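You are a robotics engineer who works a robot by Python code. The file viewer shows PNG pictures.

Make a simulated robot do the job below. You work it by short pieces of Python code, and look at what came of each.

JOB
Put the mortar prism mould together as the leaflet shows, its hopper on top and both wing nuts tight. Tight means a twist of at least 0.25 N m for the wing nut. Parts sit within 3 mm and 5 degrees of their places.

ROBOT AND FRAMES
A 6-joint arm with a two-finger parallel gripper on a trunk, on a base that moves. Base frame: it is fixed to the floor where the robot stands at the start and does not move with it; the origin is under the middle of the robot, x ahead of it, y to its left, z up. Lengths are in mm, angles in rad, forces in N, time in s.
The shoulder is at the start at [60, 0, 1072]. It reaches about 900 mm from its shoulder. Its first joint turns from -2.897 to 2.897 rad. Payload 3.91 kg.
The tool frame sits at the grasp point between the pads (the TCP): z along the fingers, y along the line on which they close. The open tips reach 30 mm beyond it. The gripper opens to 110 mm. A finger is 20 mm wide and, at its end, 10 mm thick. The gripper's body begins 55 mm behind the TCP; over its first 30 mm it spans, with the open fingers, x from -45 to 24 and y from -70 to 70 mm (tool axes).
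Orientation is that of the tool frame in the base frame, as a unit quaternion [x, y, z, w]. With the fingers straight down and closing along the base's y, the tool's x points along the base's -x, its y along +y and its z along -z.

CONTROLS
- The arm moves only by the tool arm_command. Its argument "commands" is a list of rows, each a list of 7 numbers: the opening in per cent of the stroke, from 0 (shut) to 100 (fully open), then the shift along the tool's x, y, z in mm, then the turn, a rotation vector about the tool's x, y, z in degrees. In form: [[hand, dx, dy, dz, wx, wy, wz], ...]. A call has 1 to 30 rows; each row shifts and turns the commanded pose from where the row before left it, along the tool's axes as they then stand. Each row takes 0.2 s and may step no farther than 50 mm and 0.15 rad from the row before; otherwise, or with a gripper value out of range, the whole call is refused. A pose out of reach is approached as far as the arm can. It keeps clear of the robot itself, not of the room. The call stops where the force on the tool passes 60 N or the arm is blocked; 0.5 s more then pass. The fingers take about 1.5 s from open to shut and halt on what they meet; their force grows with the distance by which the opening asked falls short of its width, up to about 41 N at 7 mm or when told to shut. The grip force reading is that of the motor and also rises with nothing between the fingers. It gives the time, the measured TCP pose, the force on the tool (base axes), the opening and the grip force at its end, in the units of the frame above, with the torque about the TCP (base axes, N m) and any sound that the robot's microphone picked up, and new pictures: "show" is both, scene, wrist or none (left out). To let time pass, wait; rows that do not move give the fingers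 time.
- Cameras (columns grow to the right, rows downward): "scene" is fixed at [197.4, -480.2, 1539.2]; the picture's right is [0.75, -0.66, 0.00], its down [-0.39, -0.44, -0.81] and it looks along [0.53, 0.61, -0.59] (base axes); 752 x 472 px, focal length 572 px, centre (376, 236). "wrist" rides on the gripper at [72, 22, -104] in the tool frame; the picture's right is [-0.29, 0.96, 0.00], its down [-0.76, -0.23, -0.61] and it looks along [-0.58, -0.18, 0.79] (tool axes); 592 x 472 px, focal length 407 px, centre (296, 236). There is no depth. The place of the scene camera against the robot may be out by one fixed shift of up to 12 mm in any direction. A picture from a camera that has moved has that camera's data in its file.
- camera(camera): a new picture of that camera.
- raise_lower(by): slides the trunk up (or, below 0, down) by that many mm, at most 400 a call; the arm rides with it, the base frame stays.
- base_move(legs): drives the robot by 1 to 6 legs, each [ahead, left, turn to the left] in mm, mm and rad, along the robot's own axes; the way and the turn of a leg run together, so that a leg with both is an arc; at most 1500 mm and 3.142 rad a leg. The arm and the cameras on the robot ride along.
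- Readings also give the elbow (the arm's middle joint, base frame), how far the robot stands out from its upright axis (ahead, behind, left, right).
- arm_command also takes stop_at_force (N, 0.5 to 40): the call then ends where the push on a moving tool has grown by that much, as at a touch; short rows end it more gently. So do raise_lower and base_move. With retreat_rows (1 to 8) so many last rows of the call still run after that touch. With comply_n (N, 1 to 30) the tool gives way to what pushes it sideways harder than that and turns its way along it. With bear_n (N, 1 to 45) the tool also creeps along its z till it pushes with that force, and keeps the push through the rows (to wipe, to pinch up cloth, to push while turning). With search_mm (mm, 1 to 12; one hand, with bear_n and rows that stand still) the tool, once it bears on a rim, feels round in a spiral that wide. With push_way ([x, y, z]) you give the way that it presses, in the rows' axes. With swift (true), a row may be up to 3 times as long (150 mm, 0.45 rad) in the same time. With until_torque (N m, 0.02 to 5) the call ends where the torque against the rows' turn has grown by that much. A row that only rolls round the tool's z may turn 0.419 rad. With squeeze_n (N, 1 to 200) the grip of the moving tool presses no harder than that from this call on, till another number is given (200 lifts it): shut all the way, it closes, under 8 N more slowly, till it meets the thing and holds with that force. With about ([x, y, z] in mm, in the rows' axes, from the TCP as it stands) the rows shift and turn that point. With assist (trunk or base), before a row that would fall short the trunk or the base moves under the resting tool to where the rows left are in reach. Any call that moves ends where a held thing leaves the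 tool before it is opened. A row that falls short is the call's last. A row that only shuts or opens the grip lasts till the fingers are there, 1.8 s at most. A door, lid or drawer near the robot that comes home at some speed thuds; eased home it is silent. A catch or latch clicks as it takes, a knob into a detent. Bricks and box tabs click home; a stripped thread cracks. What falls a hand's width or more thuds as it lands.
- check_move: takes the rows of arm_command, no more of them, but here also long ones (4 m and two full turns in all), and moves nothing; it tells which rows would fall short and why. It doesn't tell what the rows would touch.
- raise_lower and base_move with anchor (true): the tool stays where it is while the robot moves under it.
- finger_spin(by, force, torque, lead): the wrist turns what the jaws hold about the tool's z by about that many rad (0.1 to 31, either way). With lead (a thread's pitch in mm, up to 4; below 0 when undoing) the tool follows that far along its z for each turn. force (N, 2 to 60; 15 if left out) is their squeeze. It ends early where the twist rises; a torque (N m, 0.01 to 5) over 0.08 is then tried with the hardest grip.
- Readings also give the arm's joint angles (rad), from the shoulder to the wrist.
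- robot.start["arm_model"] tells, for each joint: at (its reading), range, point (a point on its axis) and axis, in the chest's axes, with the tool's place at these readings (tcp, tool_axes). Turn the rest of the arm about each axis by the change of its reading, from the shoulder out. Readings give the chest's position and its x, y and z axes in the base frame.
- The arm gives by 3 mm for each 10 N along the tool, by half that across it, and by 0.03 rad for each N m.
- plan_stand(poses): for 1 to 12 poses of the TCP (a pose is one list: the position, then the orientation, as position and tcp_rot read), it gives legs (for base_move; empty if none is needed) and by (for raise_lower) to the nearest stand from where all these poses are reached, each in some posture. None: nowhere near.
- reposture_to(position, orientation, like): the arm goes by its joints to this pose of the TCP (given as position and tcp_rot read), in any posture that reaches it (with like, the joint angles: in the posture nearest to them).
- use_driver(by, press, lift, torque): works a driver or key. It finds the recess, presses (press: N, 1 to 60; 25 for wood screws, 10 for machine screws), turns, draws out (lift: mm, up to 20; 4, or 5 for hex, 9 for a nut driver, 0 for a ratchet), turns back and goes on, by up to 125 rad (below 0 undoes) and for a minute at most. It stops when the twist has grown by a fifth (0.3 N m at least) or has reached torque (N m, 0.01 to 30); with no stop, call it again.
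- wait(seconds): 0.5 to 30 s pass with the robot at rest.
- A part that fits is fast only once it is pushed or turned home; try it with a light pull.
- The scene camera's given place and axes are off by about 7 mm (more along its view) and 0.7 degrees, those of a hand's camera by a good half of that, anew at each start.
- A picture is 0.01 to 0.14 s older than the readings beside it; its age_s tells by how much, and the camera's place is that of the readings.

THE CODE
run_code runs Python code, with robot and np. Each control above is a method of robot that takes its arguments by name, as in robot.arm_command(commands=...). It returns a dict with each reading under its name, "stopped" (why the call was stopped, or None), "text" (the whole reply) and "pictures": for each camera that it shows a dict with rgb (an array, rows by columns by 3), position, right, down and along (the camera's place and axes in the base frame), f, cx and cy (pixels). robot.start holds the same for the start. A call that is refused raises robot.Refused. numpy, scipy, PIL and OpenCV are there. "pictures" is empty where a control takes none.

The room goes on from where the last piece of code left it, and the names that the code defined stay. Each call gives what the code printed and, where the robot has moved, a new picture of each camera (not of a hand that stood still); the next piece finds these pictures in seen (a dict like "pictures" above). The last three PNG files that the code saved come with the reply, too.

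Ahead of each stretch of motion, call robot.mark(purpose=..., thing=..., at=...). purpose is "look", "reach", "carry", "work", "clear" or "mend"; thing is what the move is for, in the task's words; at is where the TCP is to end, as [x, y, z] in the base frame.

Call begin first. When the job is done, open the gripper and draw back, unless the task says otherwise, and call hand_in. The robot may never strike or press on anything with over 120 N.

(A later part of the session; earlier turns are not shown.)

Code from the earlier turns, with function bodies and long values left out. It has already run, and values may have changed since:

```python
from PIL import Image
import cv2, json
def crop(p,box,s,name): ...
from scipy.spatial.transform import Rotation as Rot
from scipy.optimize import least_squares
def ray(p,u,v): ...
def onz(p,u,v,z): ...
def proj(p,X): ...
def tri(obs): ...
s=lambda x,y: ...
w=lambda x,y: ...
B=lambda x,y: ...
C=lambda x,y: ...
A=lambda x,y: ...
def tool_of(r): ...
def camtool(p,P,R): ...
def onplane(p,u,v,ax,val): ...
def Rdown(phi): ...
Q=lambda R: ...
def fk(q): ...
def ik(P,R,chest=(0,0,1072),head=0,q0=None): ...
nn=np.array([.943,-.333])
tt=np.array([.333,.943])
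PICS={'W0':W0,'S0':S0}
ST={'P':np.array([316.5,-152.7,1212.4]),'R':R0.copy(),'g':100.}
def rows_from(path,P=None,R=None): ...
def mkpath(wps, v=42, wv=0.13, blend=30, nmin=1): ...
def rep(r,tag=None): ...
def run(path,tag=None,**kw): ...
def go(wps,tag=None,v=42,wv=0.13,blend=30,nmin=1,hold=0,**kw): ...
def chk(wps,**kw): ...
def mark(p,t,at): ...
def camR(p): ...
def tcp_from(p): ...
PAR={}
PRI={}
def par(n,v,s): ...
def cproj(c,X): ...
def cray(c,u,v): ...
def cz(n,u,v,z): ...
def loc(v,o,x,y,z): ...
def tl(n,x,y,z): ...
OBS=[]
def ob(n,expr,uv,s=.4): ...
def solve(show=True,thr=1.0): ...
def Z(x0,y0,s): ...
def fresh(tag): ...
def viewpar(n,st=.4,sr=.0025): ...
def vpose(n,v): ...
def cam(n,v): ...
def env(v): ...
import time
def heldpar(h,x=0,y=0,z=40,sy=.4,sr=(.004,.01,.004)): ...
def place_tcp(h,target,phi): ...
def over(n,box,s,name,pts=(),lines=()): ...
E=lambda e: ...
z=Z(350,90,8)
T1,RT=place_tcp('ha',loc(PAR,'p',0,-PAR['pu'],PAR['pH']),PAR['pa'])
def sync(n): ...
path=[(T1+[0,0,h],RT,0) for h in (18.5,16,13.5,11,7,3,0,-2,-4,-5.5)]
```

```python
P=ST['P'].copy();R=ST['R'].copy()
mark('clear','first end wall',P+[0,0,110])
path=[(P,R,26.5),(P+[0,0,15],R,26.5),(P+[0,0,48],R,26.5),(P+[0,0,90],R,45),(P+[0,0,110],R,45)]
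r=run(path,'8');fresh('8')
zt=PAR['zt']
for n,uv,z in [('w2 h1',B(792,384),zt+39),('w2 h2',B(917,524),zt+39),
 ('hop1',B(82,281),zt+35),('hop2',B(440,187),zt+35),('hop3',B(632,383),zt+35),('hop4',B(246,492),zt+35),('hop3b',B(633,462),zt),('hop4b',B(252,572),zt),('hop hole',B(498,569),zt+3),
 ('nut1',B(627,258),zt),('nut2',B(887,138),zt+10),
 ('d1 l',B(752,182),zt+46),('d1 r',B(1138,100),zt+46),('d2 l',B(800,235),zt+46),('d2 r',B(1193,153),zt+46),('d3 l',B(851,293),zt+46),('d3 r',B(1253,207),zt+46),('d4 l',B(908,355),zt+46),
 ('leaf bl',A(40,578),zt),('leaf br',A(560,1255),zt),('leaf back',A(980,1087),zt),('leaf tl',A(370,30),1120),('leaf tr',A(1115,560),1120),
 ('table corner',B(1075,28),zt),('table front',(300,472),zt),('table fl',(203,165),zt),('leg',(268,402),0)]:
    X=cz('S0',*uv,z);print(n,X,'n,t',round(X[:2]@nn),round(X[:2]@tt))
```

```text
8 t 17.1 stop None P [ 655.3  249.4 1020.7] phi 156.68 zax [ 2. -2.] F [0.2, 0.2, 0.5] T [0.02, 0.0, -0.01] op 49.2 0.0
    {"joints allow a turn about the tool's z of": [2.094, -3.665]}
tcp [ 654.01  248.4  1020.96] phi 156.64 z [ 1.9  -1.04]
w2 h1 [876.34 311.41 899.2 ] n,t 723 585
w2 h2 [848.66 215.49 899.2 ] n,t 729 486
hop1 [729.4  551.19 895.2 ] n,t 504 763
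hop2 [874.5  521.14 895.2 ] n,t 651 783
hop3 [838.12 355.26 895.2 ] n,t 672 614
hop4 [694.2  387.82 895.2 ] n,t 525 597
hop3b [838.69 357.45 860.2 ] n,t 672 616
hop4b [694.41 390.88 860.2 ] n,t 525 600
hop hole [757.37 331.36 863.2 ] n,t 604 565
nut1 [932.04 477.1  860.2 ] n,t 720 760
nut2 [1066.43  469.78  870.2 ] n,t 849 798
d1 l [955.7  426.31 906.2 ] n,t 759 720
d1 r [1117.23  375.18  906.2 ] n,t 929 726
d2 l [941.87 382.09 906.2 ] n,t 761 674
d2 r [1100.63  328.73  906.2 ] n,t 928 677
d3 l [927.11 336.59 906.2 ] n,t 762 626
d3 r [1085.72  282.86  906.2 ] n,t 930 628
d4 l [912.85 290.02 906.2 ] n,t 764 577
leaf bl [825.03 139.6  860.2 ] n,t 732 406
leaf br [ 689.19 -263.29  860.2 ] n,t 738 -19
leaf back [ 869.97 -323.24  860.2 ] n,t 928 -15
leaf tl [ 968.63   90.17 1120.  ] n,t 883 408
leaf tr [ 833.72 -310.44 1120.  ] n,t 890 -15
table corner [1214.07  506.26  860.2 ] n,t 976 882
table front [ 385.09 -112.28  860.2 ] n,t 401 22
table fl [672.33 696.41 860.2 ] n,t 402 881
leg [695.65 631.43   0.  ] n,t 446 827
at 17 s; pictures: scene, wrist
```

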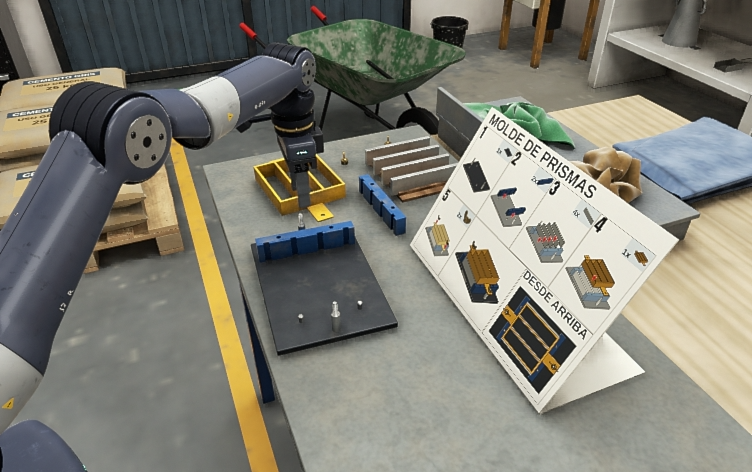

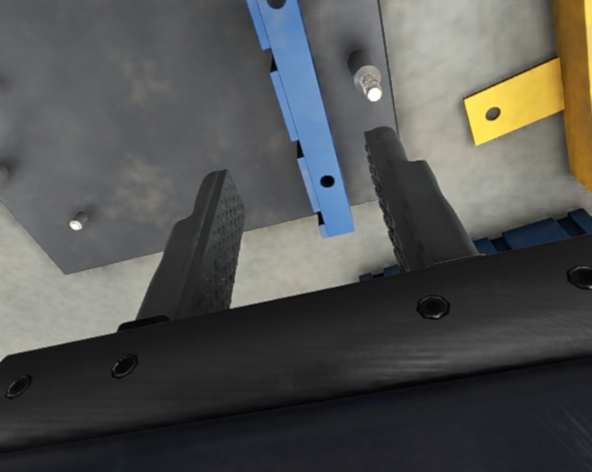

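```python
def ck(*poses):
    path=[(np.array(p,float),R,45) for p,R in poses]
    return robot.check_move(commands=rows_from(path))['text']
for xy in [(270,270),(230,230),(180,180),(270,0)]:
    R=Rdown(90+np.degrees(np.arctan2(xy[1],xy[0])))
    print(xy,ck(*[([xy[0],xy[1],z],R) for z in (1000,800,600,400,300,200)]))
```

```text
(270, 270) would fall short: row 5, 6 (row 5: joint 2 at its end (1 is at the shoulder); short by 83.0 mm and 0.0 rad; the last pose is in reach with the trunk moved by -200.0 mm; with assist the robot looks for a place from which the rows are in reach)
(230, 230) would fall short: row 5, 6 (row 5: joint 2 at its end (1 is at the shoulder); short by 87.0 mm and 0.0 rad; no clear posture reaches the last pose from here; it does with the base -100.0 mm ahead and 0.0 to the left and the trunk moved by -300.0; with assist the robot looks for a place from which the rows are in reach)
(180, 180) would fall short: row 2, 3, 4, 5, 6 (row 2: the arm would meet the robot's body; short by 136.0 mm and 0.0 rad; no clear posture reaches the last pose from here; it does with the base -71.0 mm ahead and -71.0 to the left and the trunk moved by -300.0; with assist the robot looks for a place from which the rows are in reach)
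(270, 0) would fall short: row 4, 5, 6 (row 4: joint 2 at its end (1 is at the shoulder); short by 8.0 mm and 0.0 rad; no clear posture reaches the last pose from here; it does with the base -100.0 mm ahead and 0.0 to the left and the trunk moved by -300.0; with assist the robot looks for a place from which the rows are in reach)
at 17 s; pictures: scene, wrist
```

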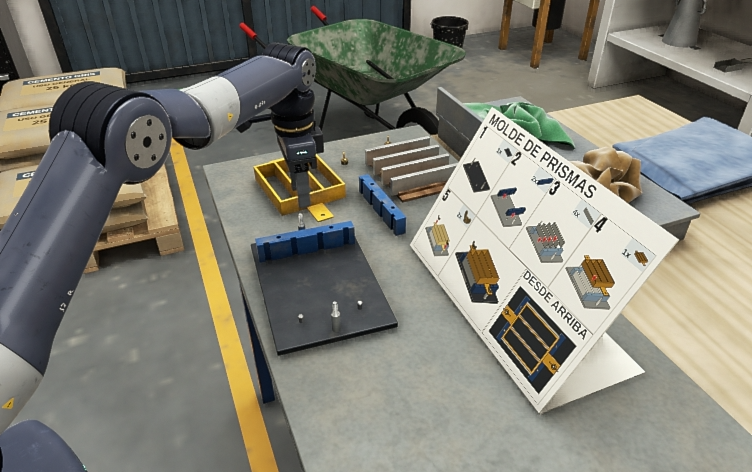

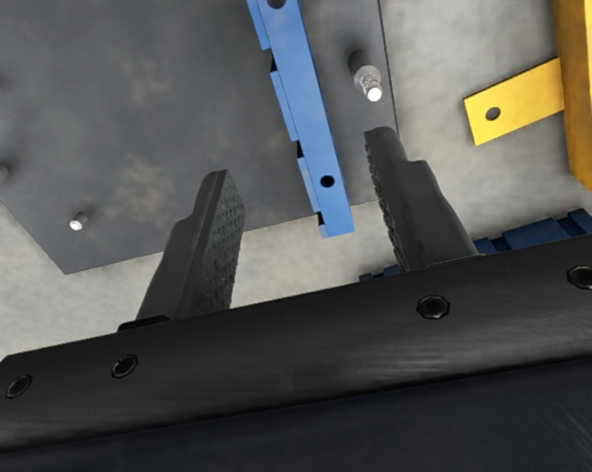

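```python
c=165*nn+600*tt;th=-.74
leg=Rot.from_euler('z',-th/2).as_matrix()[:2,:2]@c/(np.sin(th/2)/(th/2));print(c,leg)
mark('reach','second end wall',[862,263,899])
r=robot.base_move(legs=[[float(leg[0]),float(leg[1]),th]],anchor=True);rep(r,'9');print(r['text']);fresh('9')
print({k:v for k,v in PICS['S9'].items() if k!='rgb'})
```

```text
[355.39 510.85] [150.01 618.82]
9 t 33.0 stop stopped in leg 1: the robot was blocked (the scanner: something stands in the base's way); the commanded pose is now the measured one P [ 654.5  246.9 1021.7] phi 156.46 zax [ 2. -0.] F [0.1, 0.6, -0.4] T [-0.02, -0.01, 0.01] op 49.2 0.0
    {'stops so far': 1, 'stopped in leg 1': "the robot was blocked (the scanner: something stands in the base's way); the commanded pose is now the measured one"}
time: 33.0
position: [654.5, 246.9, 1021.7]
tcp_rot: [0.204, 0.979, 0.0, 0.001]
ft_force: [0.1, 0.6, -0.4]
wrist_torque: [-0.02, -0.01, 0.01]
opening: 49.2
grasp_force: 0.0
joint angles: [-0.037, 0.276, 0.0, 1.852, 0.002, 1.012, -0.284]
elbow: [446.2, 420.2, 1428.2]
trunk travel left (down, up): [-512.0, 78.0]
robot x, y, heading: [346.7, 506.1, -0.73]
stands out: [448.0, 296.0, 296.0, 296.0]
chest position: [347.5, 505.4, 1071.2]
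chest axes: [[0.7434, -0.6688, -0.0004], [0.6688, 0.7434, -0.0005], [0.0006, 0.0001, 1.0]]
stops so far: 1
stopped in leg 1: the robot was blocked (the scanner: something stands in the base's way); the commanded pose is now the measured one
tcp [ 654.02  246.31 1022.28] phi 156.29 z [0.04 0.5 ]
{'position': array([ 197.4, -480.2, 1539.2]), 'right': array([ 0.75, -0.66,  0.  ]), 'down': array([-0.39, -0.44, -0.81]), 'along': array([ 0.53,  0.61, -0.59]), 'f': 572.3, 'cx': 376.0, 'cy': 236.0, 'age_s': 0.077}
at 33 s; pictures: scene, wrist
```

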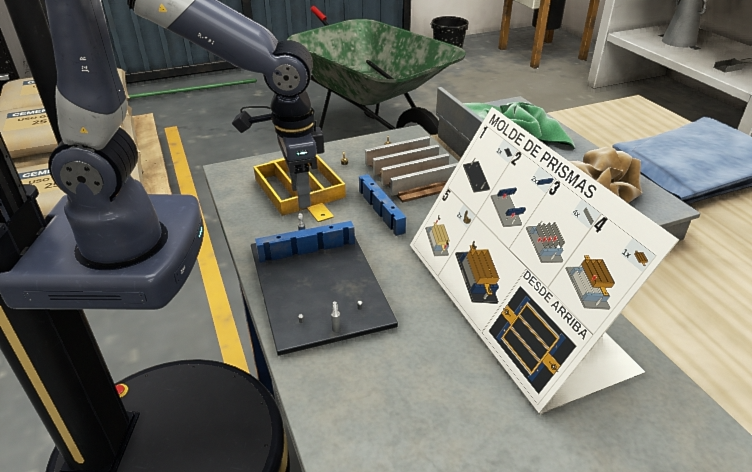

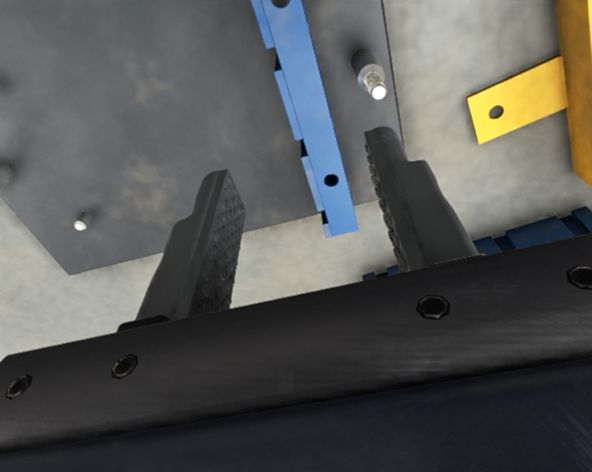

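```python
pts=[E("L('p',0,-su,pH+sT)"),E("L('p',-hs,pu,pH+pinT)"),E("L('p',-hs,-pu,pH+wH)"),E("L('p',-pW,pL,pH)")]+[E("L('p',%f*gp+%d*gw,-pu+wg,pH+wH)"%(a,b)) for a in(.5,-.5,-1.5) for b in(1,-1)]
over('W9',(40,0,440,290),3.5,'a.png',pts);over('W8',(40,0,440,290),3.5,'b.png',pts)
CH=np.array([347,505.7,1072]);HD=-.732
for nm,P,ph in [('nut2',[1066,470,895],228),('nut2up',[1066,470,970],228),('d1',[1036,401,915],163),('d1up',[1036,401,990],163),('dpl',[551,193,925],247),('dpl',[551,193,925],67),('studn',[570,47,950],157),('studf',[670,281,950],157),('w2',[862,263,900],254),('w2',[862,263,900],74),('w2p',[584,78,910],157),('w2p',[584,78,910],337)]:
    print('  ',nm,*ik(P,Rdown(ph),CH,HD))
print(ck(([1066,470,970],Rdown(228)),([1066,470,895],Rdown(228)),([1036,401,990],Rdown(163))))
```

```text
nut2 [-0.74  1.34  0.    0.39 -0.    1.41 -0.83] 1.3336867302034727e-11
   nut2up [-0.74  1.27  0.    0.31 -0.    1.56 -0.83] 2.3359445445955935e-13
   d1 [-0.63  1.2   0.    0.61 -0.    1.33  0.2 ] 3.2788382099311914e-13
   d1up [-0.63  1.13  0.    0.53 -0.    1.48  0.2 ] 1.4938630861830765e-11
   dpl [ 0.31  0.45  0.    2.02 -0.    0.67 -2.21] 9.213952435414494e-12
   dpl [ 0.31  0.45  0.    2.02 -0.    0.67  0.93] 1.0701290831467223e-11
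   studn [ 0.44  0.66  0.    1.54 -0.    0.94 -0.77] 1.3218442262118858e-13
   studf [-0.15  0.42  0.    1.95 -0.    0.77 -0.18] 1.081808068659609e-13
   w2 [-0.33  0.87  0.    1.33 -0.    0.93 -1.7 ] 2.890857427133909e-13
   w2 [-0.33  0.87  0.    1.33 -0.    0.93  1.44] 2.0046844558624661e-13
   w2p [ 0.38  0.7   0.    1.64 -0.    0.8  -0.71] 2.4868401495458086e-11
   w2p [ 0.38  0.7   0.    1.64 -0.    0.8   2.43] 2.388802195897373e-13
every row is in reach
at 33 s; pictures: scene, wrist, a.png, b.png
```

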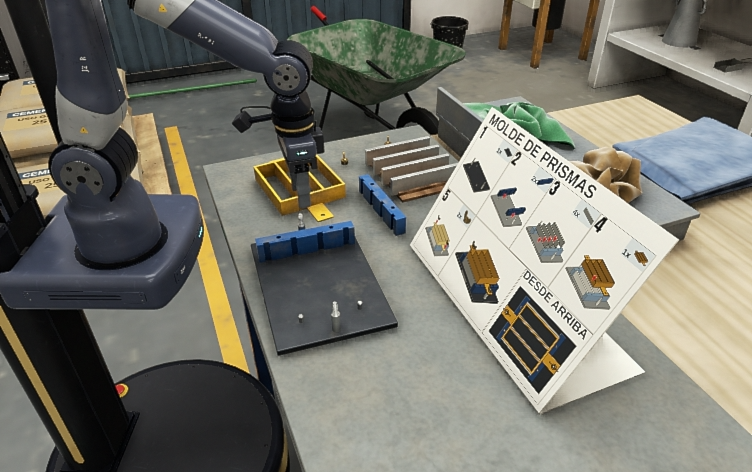

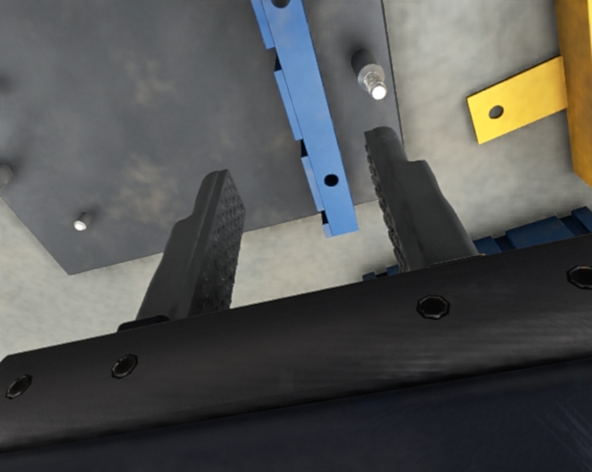

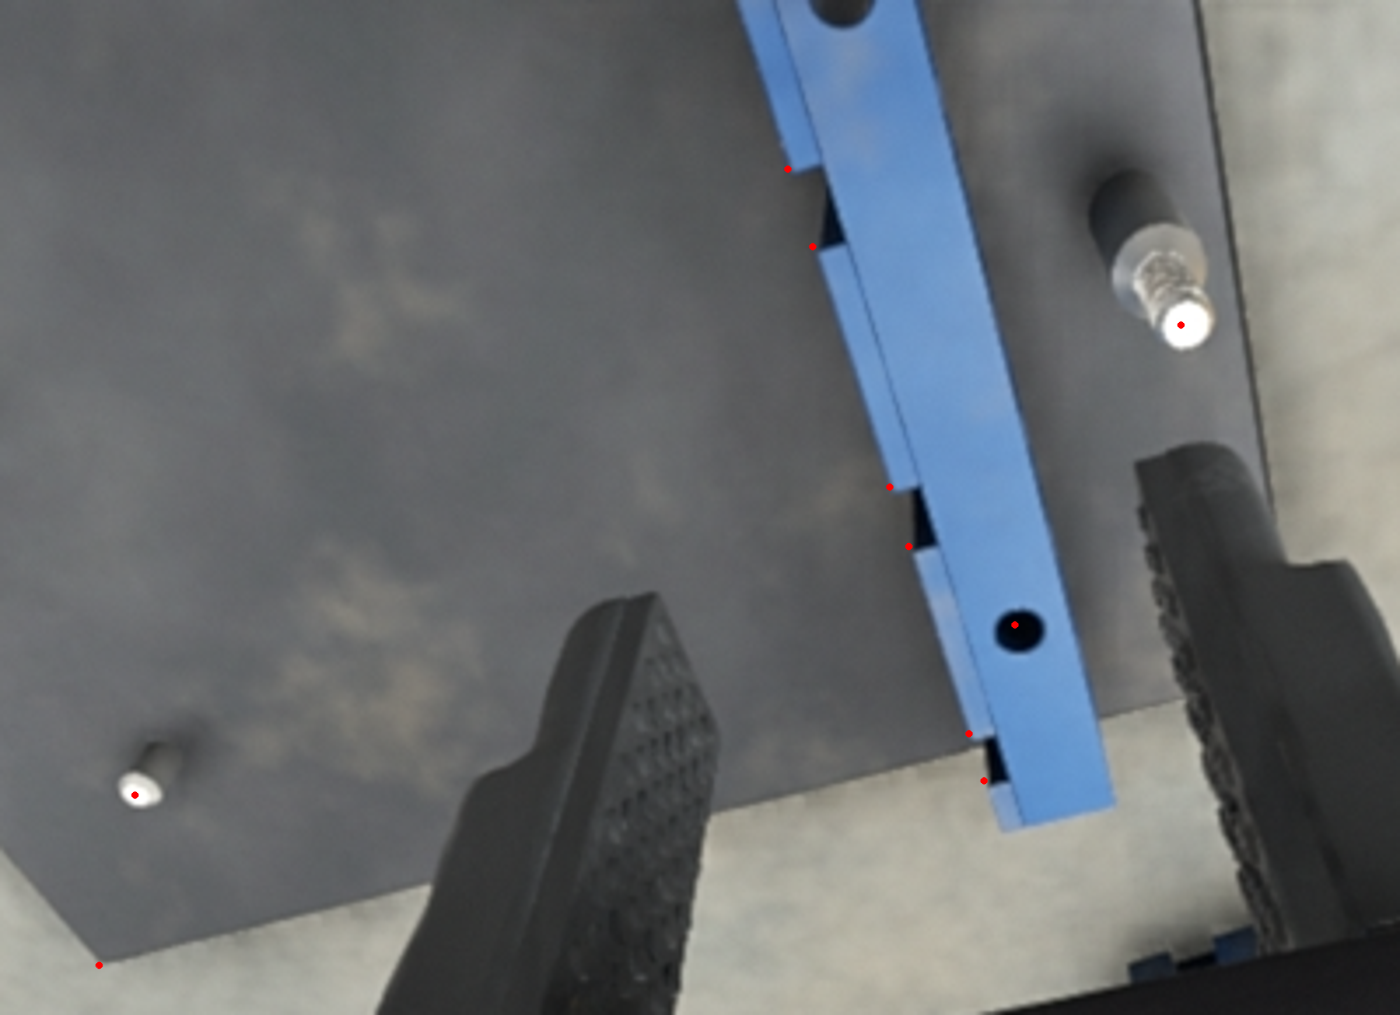

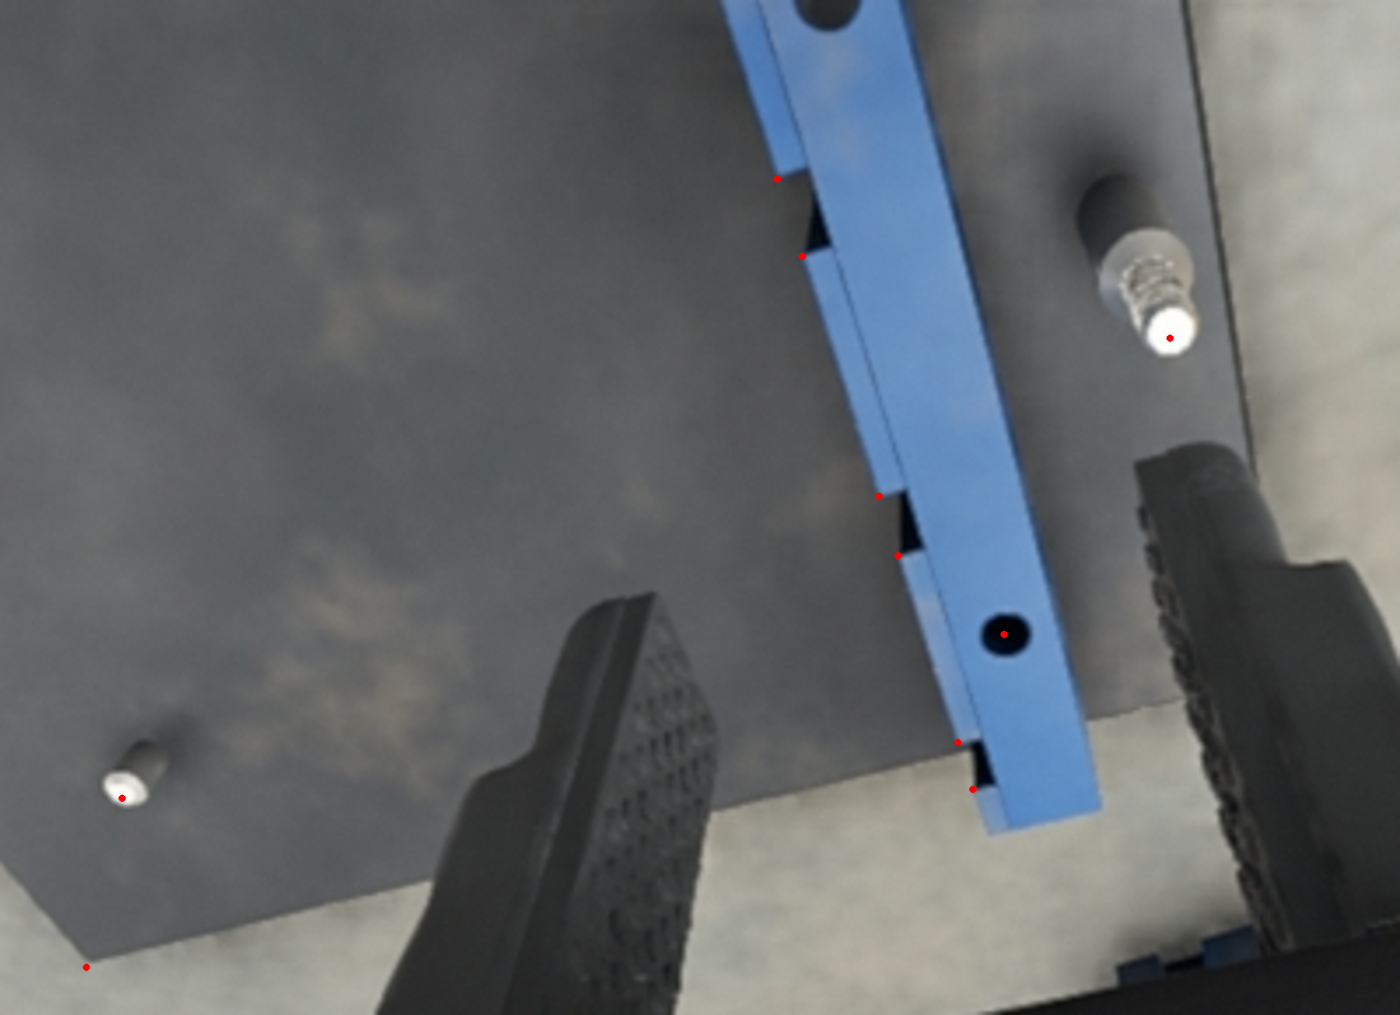

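```python
for n in('W1','W2','W3','W4','W5','W6'):
    for a in 'xyz': PRI['e'+n+'t'+a]=(0,.5)
viewpar('W8',.5);viewpar('W9',.5)
w=loc(PAR,'p',0,-PAR['pu'],0);par('wax',w[0],2);par('way',w[1],2);par('waa',PAR['pa'],1)
z=Z(40,0,3.5)
for n,l in [('W9',[(1185,326),(137,793),(101,963),(1019,631),(793,175),(817,252),(1115,806),(1002,833)]),('W8',[(1170,331),(123,791),(88,961),(1006,635),(778,179),(803,255),(1102,809),(988,835)])]:
    for e,uv in zip(["'p',0,-su,pH+sT","'p',-hs,pu,pH+pinT","'p',-pW,pL,pH-.5","'wa',-hs,0,pH+wH","'wa',.5*gp+gw,wg,pH+wH","'wa',.5*gp-gw,wg,pH+wH","'wa',-wL,-wb,pH+wH","'wa',-wL,wg,pH+wH"],l): ob(n,"L(%s)"%e,z(*uv),.45)
for e,uv in [("hs,0,wH",B(792,384)),("-hs,0,wH",B(917,524)),("-wL,-wb,wH",B(997,583)),("-wL,wg,wH",B(933,597)),("-wL,wg,0",B(933,694))]: ob('S0',"L('w2',%s)"%e,uv)
solve(['p','wa','w2','zt','su','sT','wH','wt','wr','hs'])
ST['P'],ST['R']=tcp_from(PICS['W9'])
G=loc(PAR,'w2',0,2.25,0);print(G)
mark('reach','second end wall',[G[0],G[1],899.5])
r=go([([G[0]-15,G[1],995],Rdown(PAR['w2a']+170),45),([G[0],G[1],945],Rdown(PAR['w2a']+180),45)],'10',wv=.14);fresh('10')
wallpts=lambda o,h='':[E("L('%s',%d*hs,0,%swH)"%(o,a,h)) for a in(1,-1)]+[E("L('%s',%f*gp+%d*gw,wg,%swH)"%(o,a,b,h)) for a in(1.5,.5,-.5,-1.5) for b in(1,-1)]
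over('W10',(200,0,420,310),4,'a.png',wallpts('w2'))
```

```text
wtx -1.21±0.43; wrx 0.0043±0.0011; wty -3.65±0.18; wry 0.0096±0.0011; wtz 0.47±0.93; wrz -0.0073±0.0010; zt 860.08±0.98; w2x 862.41±1.07; w2y 263.94±0.97; w2a 73.54±0.43; wH 38.97±0.24; hs 49.85±0.09; px 620.32±0.38; py 164.05±0.34; pa 156.82±0.07; pL 144.07±0.27; pW 98.81±0.18; pH 10.94±0.39; pu 93.37±0.23; pinH 13.14±0.68; su 127.42±0.25; pinT 14.20±0.41; sT 58.42±0.42; wax 657.83±0.42; way 249.43±0.35; waa 156.81±0.12
rms 0.5705884256348278
[860.25 264.58 860.08]
10 t 36.2 stop None P [861.7 266.5 944.6] phi 253.74 zax [-3. -2.] F [0.9, -0.4, 0.3] T [-0.02, -0.03, 0.03] op 49.2 0.0
    {"joints allow a turn about the tool's z of": [4.712, -1.222], 'stops so far': 1}
tcp [861.41 264.44 945.48] phi 253.69 z [-3.66 -2.69]
at 36 s; pictures: scene, wrist, a.png
```

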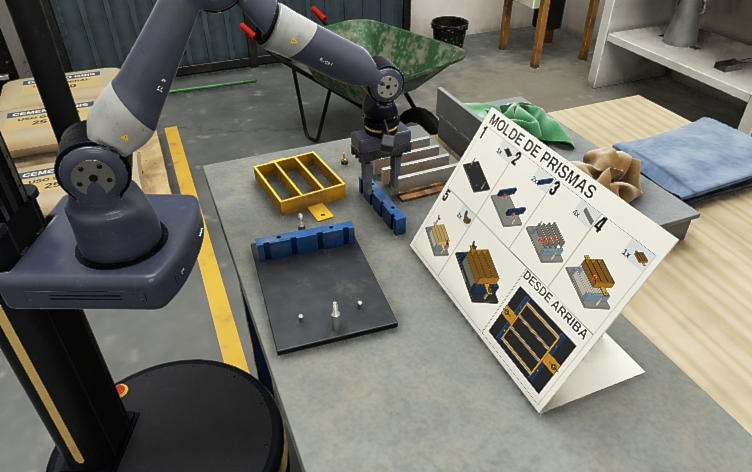

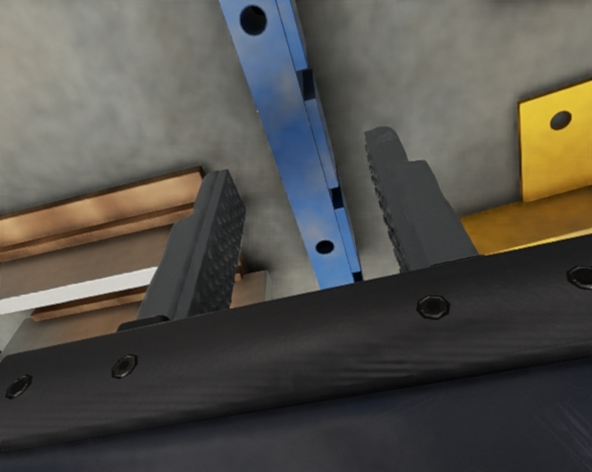

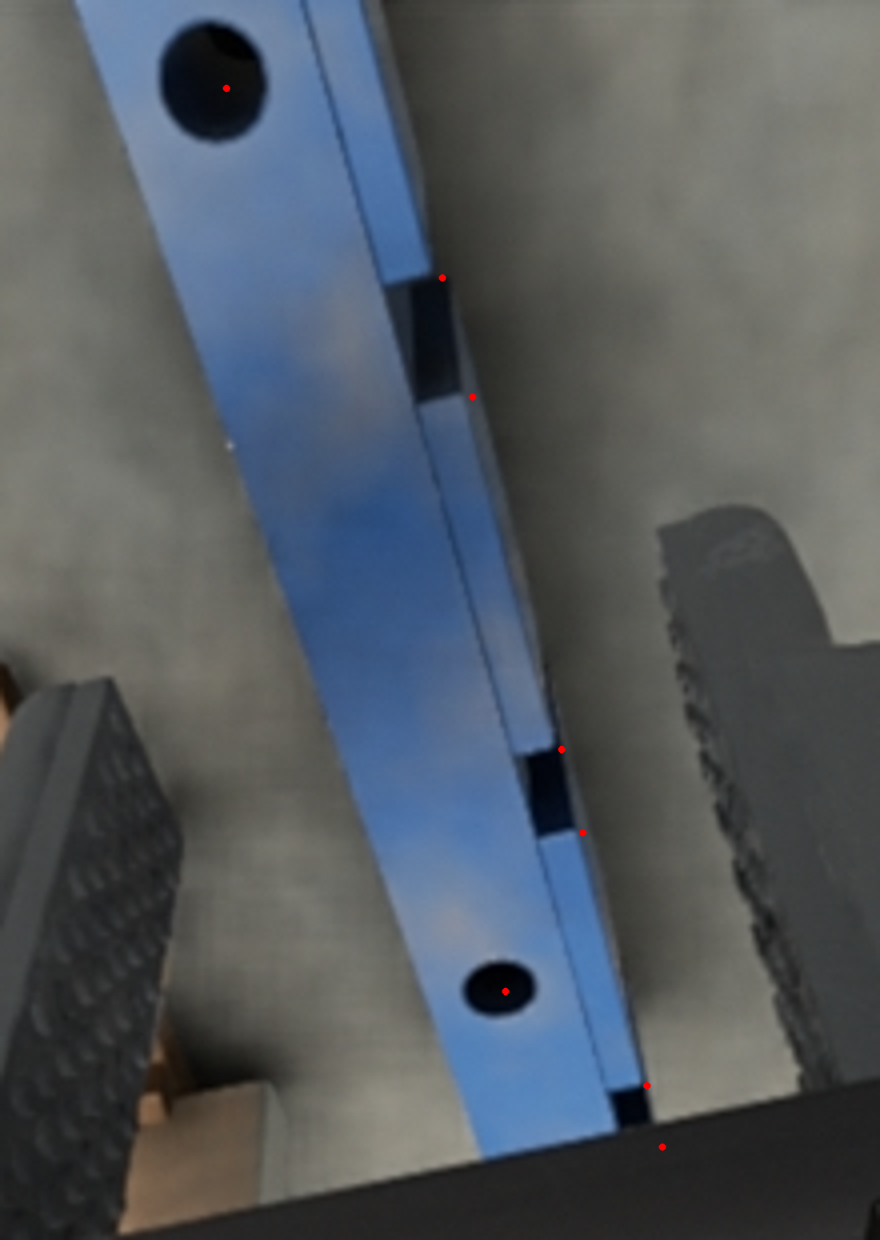

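```python
viewpar('W10',.6);z=Z(200,0,4)
for e,uv in [("-hs,0,wH",z(213,81)),("hs,0,wH",z(499,989)),("-.5*gp-gw,wg,wH",z(432,274)),("-.5*gp-gw,gb,wH",z(384,286)),("-.5*gp+gw,wg,wH",z(463,393)),("-.5*gp+gw,gb,wH",z(417,404)),(".5*gp-gw,wg,wH",z(554,746)),(".5*gp-gw,gb,wH",z(514,756)),(".5*gp+gw,gb,wH",z(537,840)),("1.5*gp-gw,gb,wH",z(608,1092))]: ob('W10',"L('w2',%s)"%e,uv)
solve(['w2','zt','wt','wr','eW10'])
G=loc(PAR,'w2',0,2.25,0);print(G);sync('W10')
mark('reach','second end wall',[G[0],G[1],899.5])
p=mkpath([([G[0],G[1],899.5],Rdown(PAR['w2a']+180),36)],v=25)
p+=[(p[-1][0],p[-1][1],0)]
r=run(p,'11');fresh('11')
```

```text
wtx -1.40±0.38; wrx 0.0043±0.0010; wty -3.65±0.18; wry 0.0094±0.0011; wtz 0.76±0.88; wrz -0.0072±0.0010; zt 859.84±0.91; w2x 862.69±0.56; w2y 263.42±0.50; w2a 73.62±0.16; eW10tx -0.24±0.51; eW10rx -0.0001±0.0023; eW10ty 0.29±0.53; eW10ry 0.0001±0.0025; eW10tz -0.31±0.36; eW10rz -0.0005±0.0024
rms 0.5680493885280716
   W0 T('W0',-1*fx,1*(55+fy),fz) [-0.17 -1.02]
[860.53 264.06 859.84]
sync [861.16 264.73 945.18]
11 t 37.8 stop None P [859.7 264.7 897.5] phi 253.90 zax [0. 3.] F [1.4, -0.1, 0.0] T [-0.05, -0.08, -0.04] op 21.9 40.4
    {"joints allow a turn about the tool's z of": [4.712, -1.222], 'stops so far': 1}
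tcp [860.25 263.48 899.4 ] phi 253.72 z [-0.12  3.29]
at 38 s; pictures: scene, wrist
```

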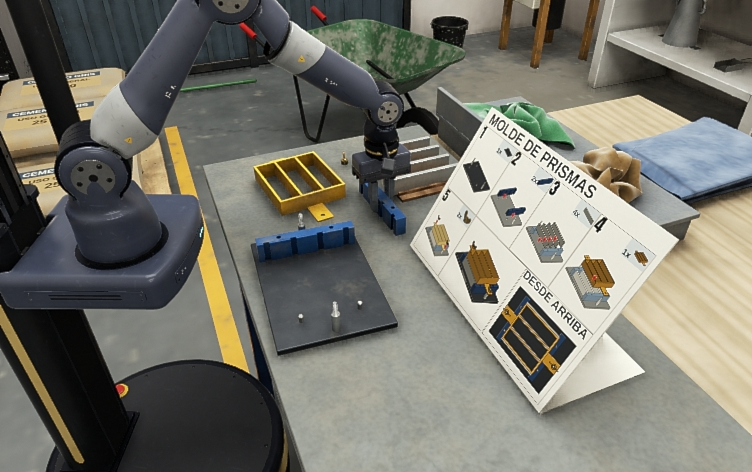

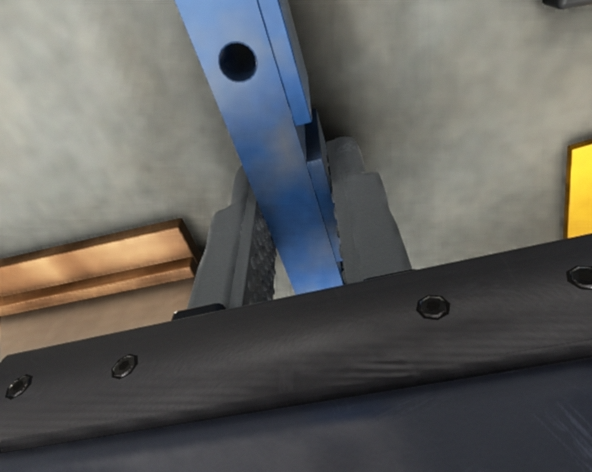

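```python
heldpar('hb',y=-2.25,z=39.5)
T2,RT=place_tcp('hb',loc(PAR,'p',0,PAR['pu'],PAR['pH']),PAR['pa']);print(T2)
mark('carry','second end wall',T2)
r=go([([855,262,992],Rdown(251),0),([T2[0]+8,T2[1]+10,992],Rdown(160),0),(T2+[0,0,24],RT,0)],'12',v=36,wv=.13,blend=28);fresh('12')
over('W12',(120,0,390,310),4,'a.png',[E("L('p',0,su,pH+sT)"),E("L('p',0,su,pH+shH)")])
```

```text
[584.63  80.11 910.23]
12 t 42.5 stop None P [585.3  83.1 930.5] phi 156.82 zax [3. 4.] F [-0.5, 0.6, -10.9] T [-0.01, 0.01, -0.04] op 21.9 40.9
    {"joints allow a turn about the tool's z of": [3.665, -2.269], 'stops so far': 1}
tcp [585.55  81.87 931.88] phi 156.67 z [4.9  4.16]
at 43 s; pictures: scene, wrist, a.png
```

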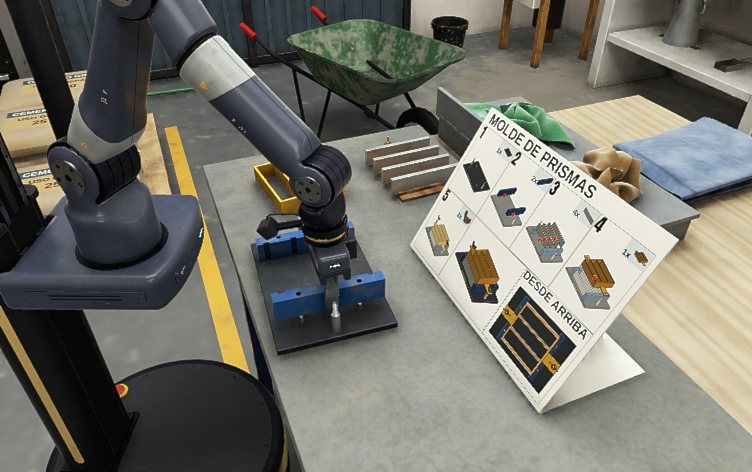

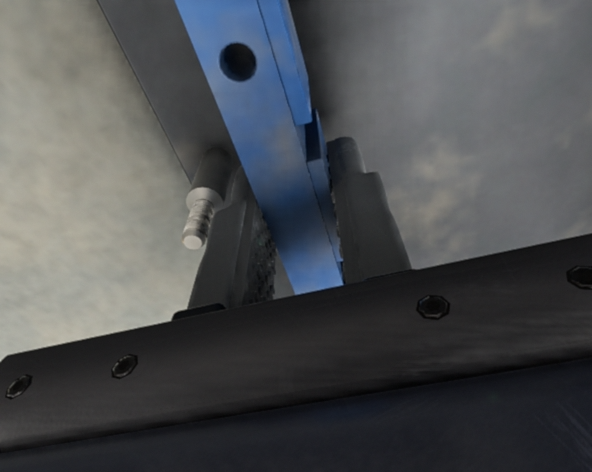

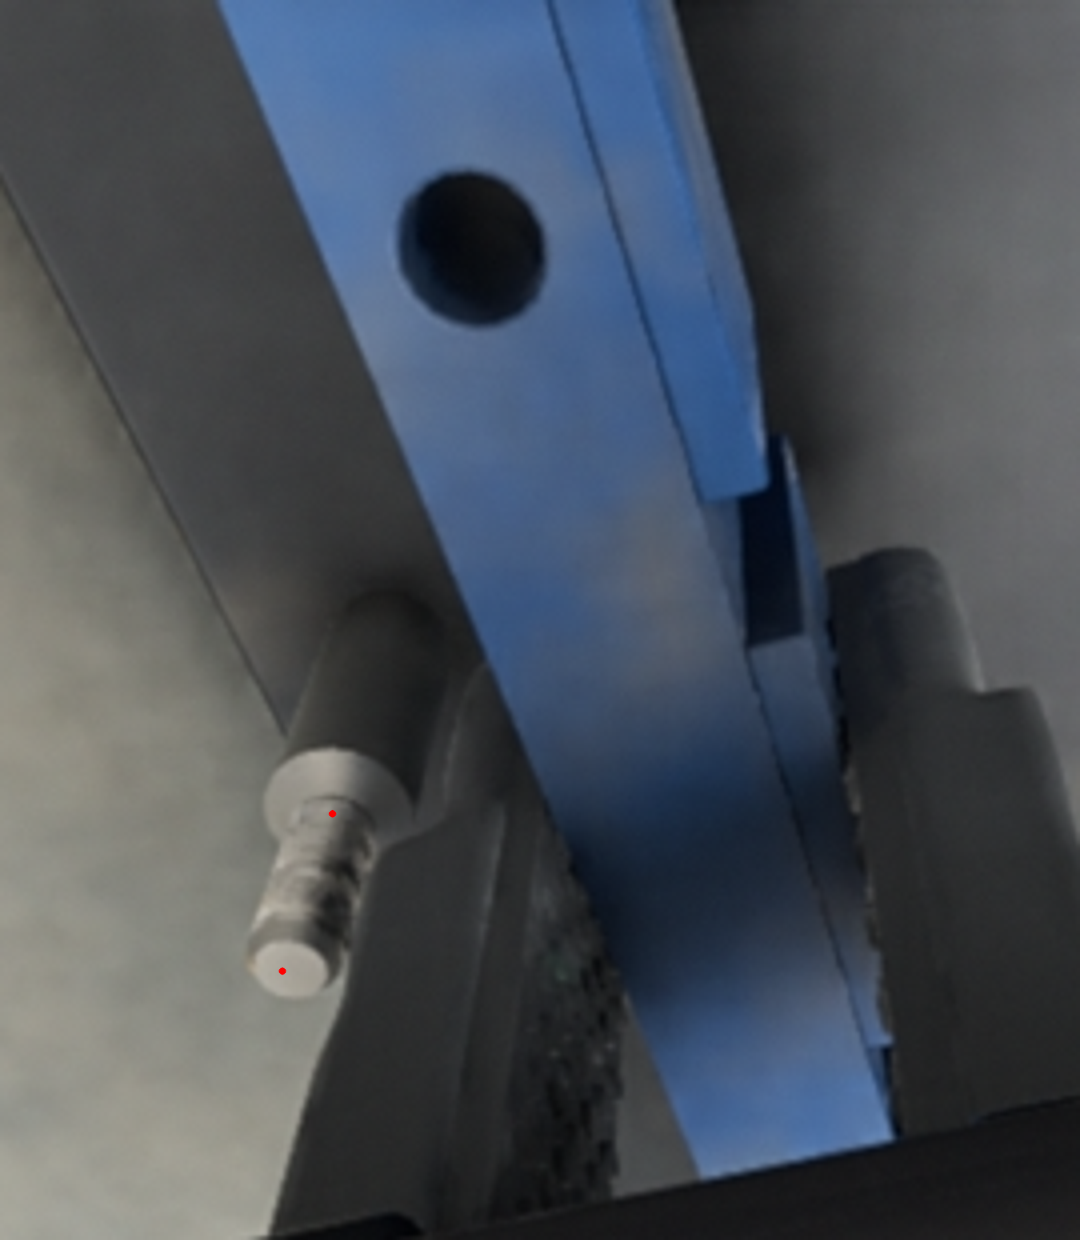

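```python
from scipy.ndimage import map_coordinates,gaussian_filter1d
LOB=[]
def obl(n,ea,eb,uvs,s=.5): LOB.append((n,ea+'|'+eb,compile('np.array([%s,%s])'%(ea,eb),'e','eval'),np.atleast_2d(np.array(uvs,float)),s))
def solve(show=True,thr=1.0,free=None):
    names=[n for n in PAR if free is None or any(n.startswith(z) for z in free)]
    sc=np.array([PRI[n][1] for n in names]);m=np.array([PRI[n][0] for n in names])
    def res(x,parts=False):
        v=dict(PAR);v.update(zip(names,m+x*sc));e=env(v);cs={};out=[x]
        for n,_,c,uv,s in OBS:
            if n not in cs: cs[n]=cam(n,v)
            out.append((cproj(cs[n],eval(c,e))-uv)/s)
        for n,_,c,uv,s in LOB:
            if n not in cs: cs[n]=cam(n,v)
            a,b=cproj(cs[n],eval(c,e));d=(b-a)/np.linalg.norm(b-a);out.append((uv-a)@np.array([-d[1],d[0]])/s)
        return out[1:] if parts else np.concatenate(out)
    S=least_squares(res,(np.array([PAR[n] for n in names])-m)/sc,loss='soft_l1',f_scale=2.5,ftol=1e-6)
    PAR.update(zip(names,m+S.x*sc));sd=np.sqrt(np.diag(np.linalg.inv(S.jac.T@S.jac)))*sc
    if show: print('; '.join(('%s %.4f±%.4f' if sc[i]<.2 else '%s %.2f±%.2f')%(n,PAR[n],sd[i]) for i,n in enumerate(names) if show is True or any(n.startswith(z) for z in show)))
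    print('rms',np.sqrt((S.fun[len(names):]**2).mean()))
    for o,q in zip(OBS+LOB,res(S.x,True)):
        if np.abs(q*o[4]).max()>thr*1.2: print('  ',o[0],o[1],q*o[4])
def edge(n,a,b,r=4,N=4):
    # a,b: pixel ends; finds the strongest edge across the segment
    im=np.asarray(PICS[n]['rgb']).astype(float);a=np.array(a,float);b=np.array(b,float);d=(b-a)/np.linalg.norm(b-a);nr=np.array([-d[1],d[0]]);out=[]
    ts=np.arange(-r,r+.01,.1);L=np.linalg.norm(b-a)/N/2
    for f in (np.arange(N)+.5)/N:
        c=a+(b-a)*f;g=c[None,None]+np.linspace(-L,L,11)[:,None,None]*d+ts[None,:,None]*nr-.5
        pr=np.stack([map_coordinates(im[...,k],[g[...,1],g[...,0]],order=1,mode='nearest').mean(0) for k in range(3)])
        gr=np.linalg.norm(gaussian_filter1d(pr,6,axis=1,order=1),axis=0);out.append(c+nr*ts[gr.argmax()])
    return np.array(out)
viewpar('W12',.6);z=Z(120,0,4)
for e,uv in [("hs,0,wH",z(472,248)),(".5*gp+gw,-wg,wH",z(769,487)),(".5*gp+gw,-gb,wH",z(702,503)),(".5*gp-gw,-wg,wH",z(804,634)),(".5*gp-gw,-gb,wH",z(747,649)),("-.5*gp+gw,-gb,wH",z(868,1048)),(".5*gp-gw,-wg,0",z(783,433))]: ob('W12',"H('W12','hb',%s)"%e,uv)
ob('W12',"L('p',0,su,pH+sT)",z(291,969),.3);ob('W12',"L('p',0,su,pH+shH)",z(340,810),.6)
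obl('W12',"H('W12','hb',60,9,wH-.2)","H('W12','hb',-30,9,wH-.2)",edge('W12',z(222,10),z(690,1160)),.6)
t0=time.time();solve(['p','hb','zt','su','sT','eW12','wH']);print(time.time()-t0)
T2,RT=place_tcp('hb',loc(PAR,'p',0,PAR['pu'],PAR['pH']),PAR['pa']);sync('W12');print(T2)
```

```text
zt 859.81±0.90; wH 39.05±0.23; px 620.59±0.31; py 164.02±0.28; pa 156.81±0.07; pL 144.09±0.27; pW 98.82±0.18; pH 10.87±0.37; pu 93.40±0.23; pinH 13.11±0.67; su 127.40±0.23; pinT 14.19±0.41; sT 58.45±0.40; hbx -0.68±0.34; hby -2.44±0.15; hbz 39.80±0.88; hbrx -0.0002±0.0028; hbry 0.0010±0.0035; hbrz -0.0001±0.0020; eW12tx -0.23±0.34; eW12rx -0.0003±0.0025; eW12ty -0.43±0.44; eW12ry -0.0002±0.0024; eW12tz 0.11±0.50; eW12rz -0.0000±0.0025
rms 0.5814393386321738
2.6753997802734375
sync [585.32  81.45 931.99]
[584.15  80.67 910.47]
at 43 s; pictures: none, as the robot has not moved
```

```python
mark('carry','second end wall',T2)
path=[(T2+[0,0,h],RT,0) for h in (19,16.5,14,11,7,3,0,-2,-4,-5.5,-6.5)]
r=run(path,'13',stop_at_force=14);fresh('13')
```

```text
13 t 45.2 stop stopped in row 11: the force on the tool changed by as much as was asked; the commanded pose now lies on the row's line, as far along as the tool got P [582.8  80.6 911. ] phi 156.82 zax [ 4. -3.] F [0.3, 0.8, -10.4] T [-0.05, -0.15, 0.01] op 21.9 40.8
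    {"joints allow a turn about the tool's z of": [3.665, -2.269], 'stops so far': 1, 'stopped in row 11': "the force on the tool changed by as much as was asked; the commanded pose now lies on the row's line, as far along as the tool got"}
tcp [583.85  80.62 910.6 ] phi 156.86 z [2.47 0.83]
at 45 s; pictures: scene, wrist
```

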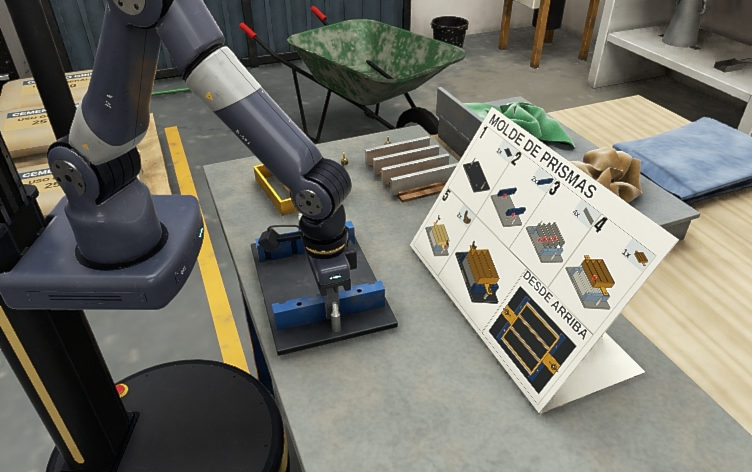

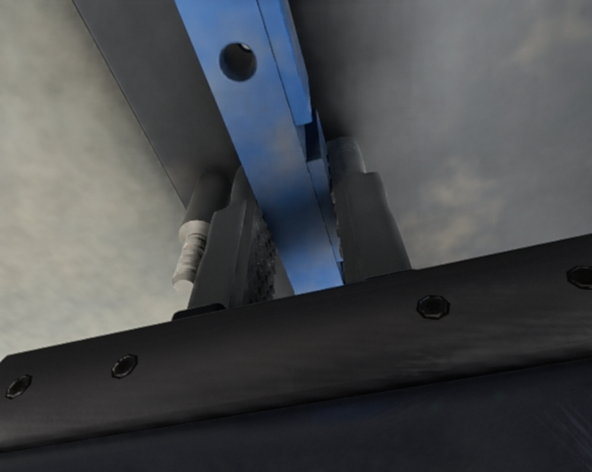

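```python
crop(PICS['W10'],(0,150,290,350),5,'a.png');crop(PICS['S13'],(355,125,465,210),12,'b.png');crop(PICS['W11'],(0,200,220,330),5,'c.png')
```

```text
at 45 s; pictures: a.png, b.png, c.png
```

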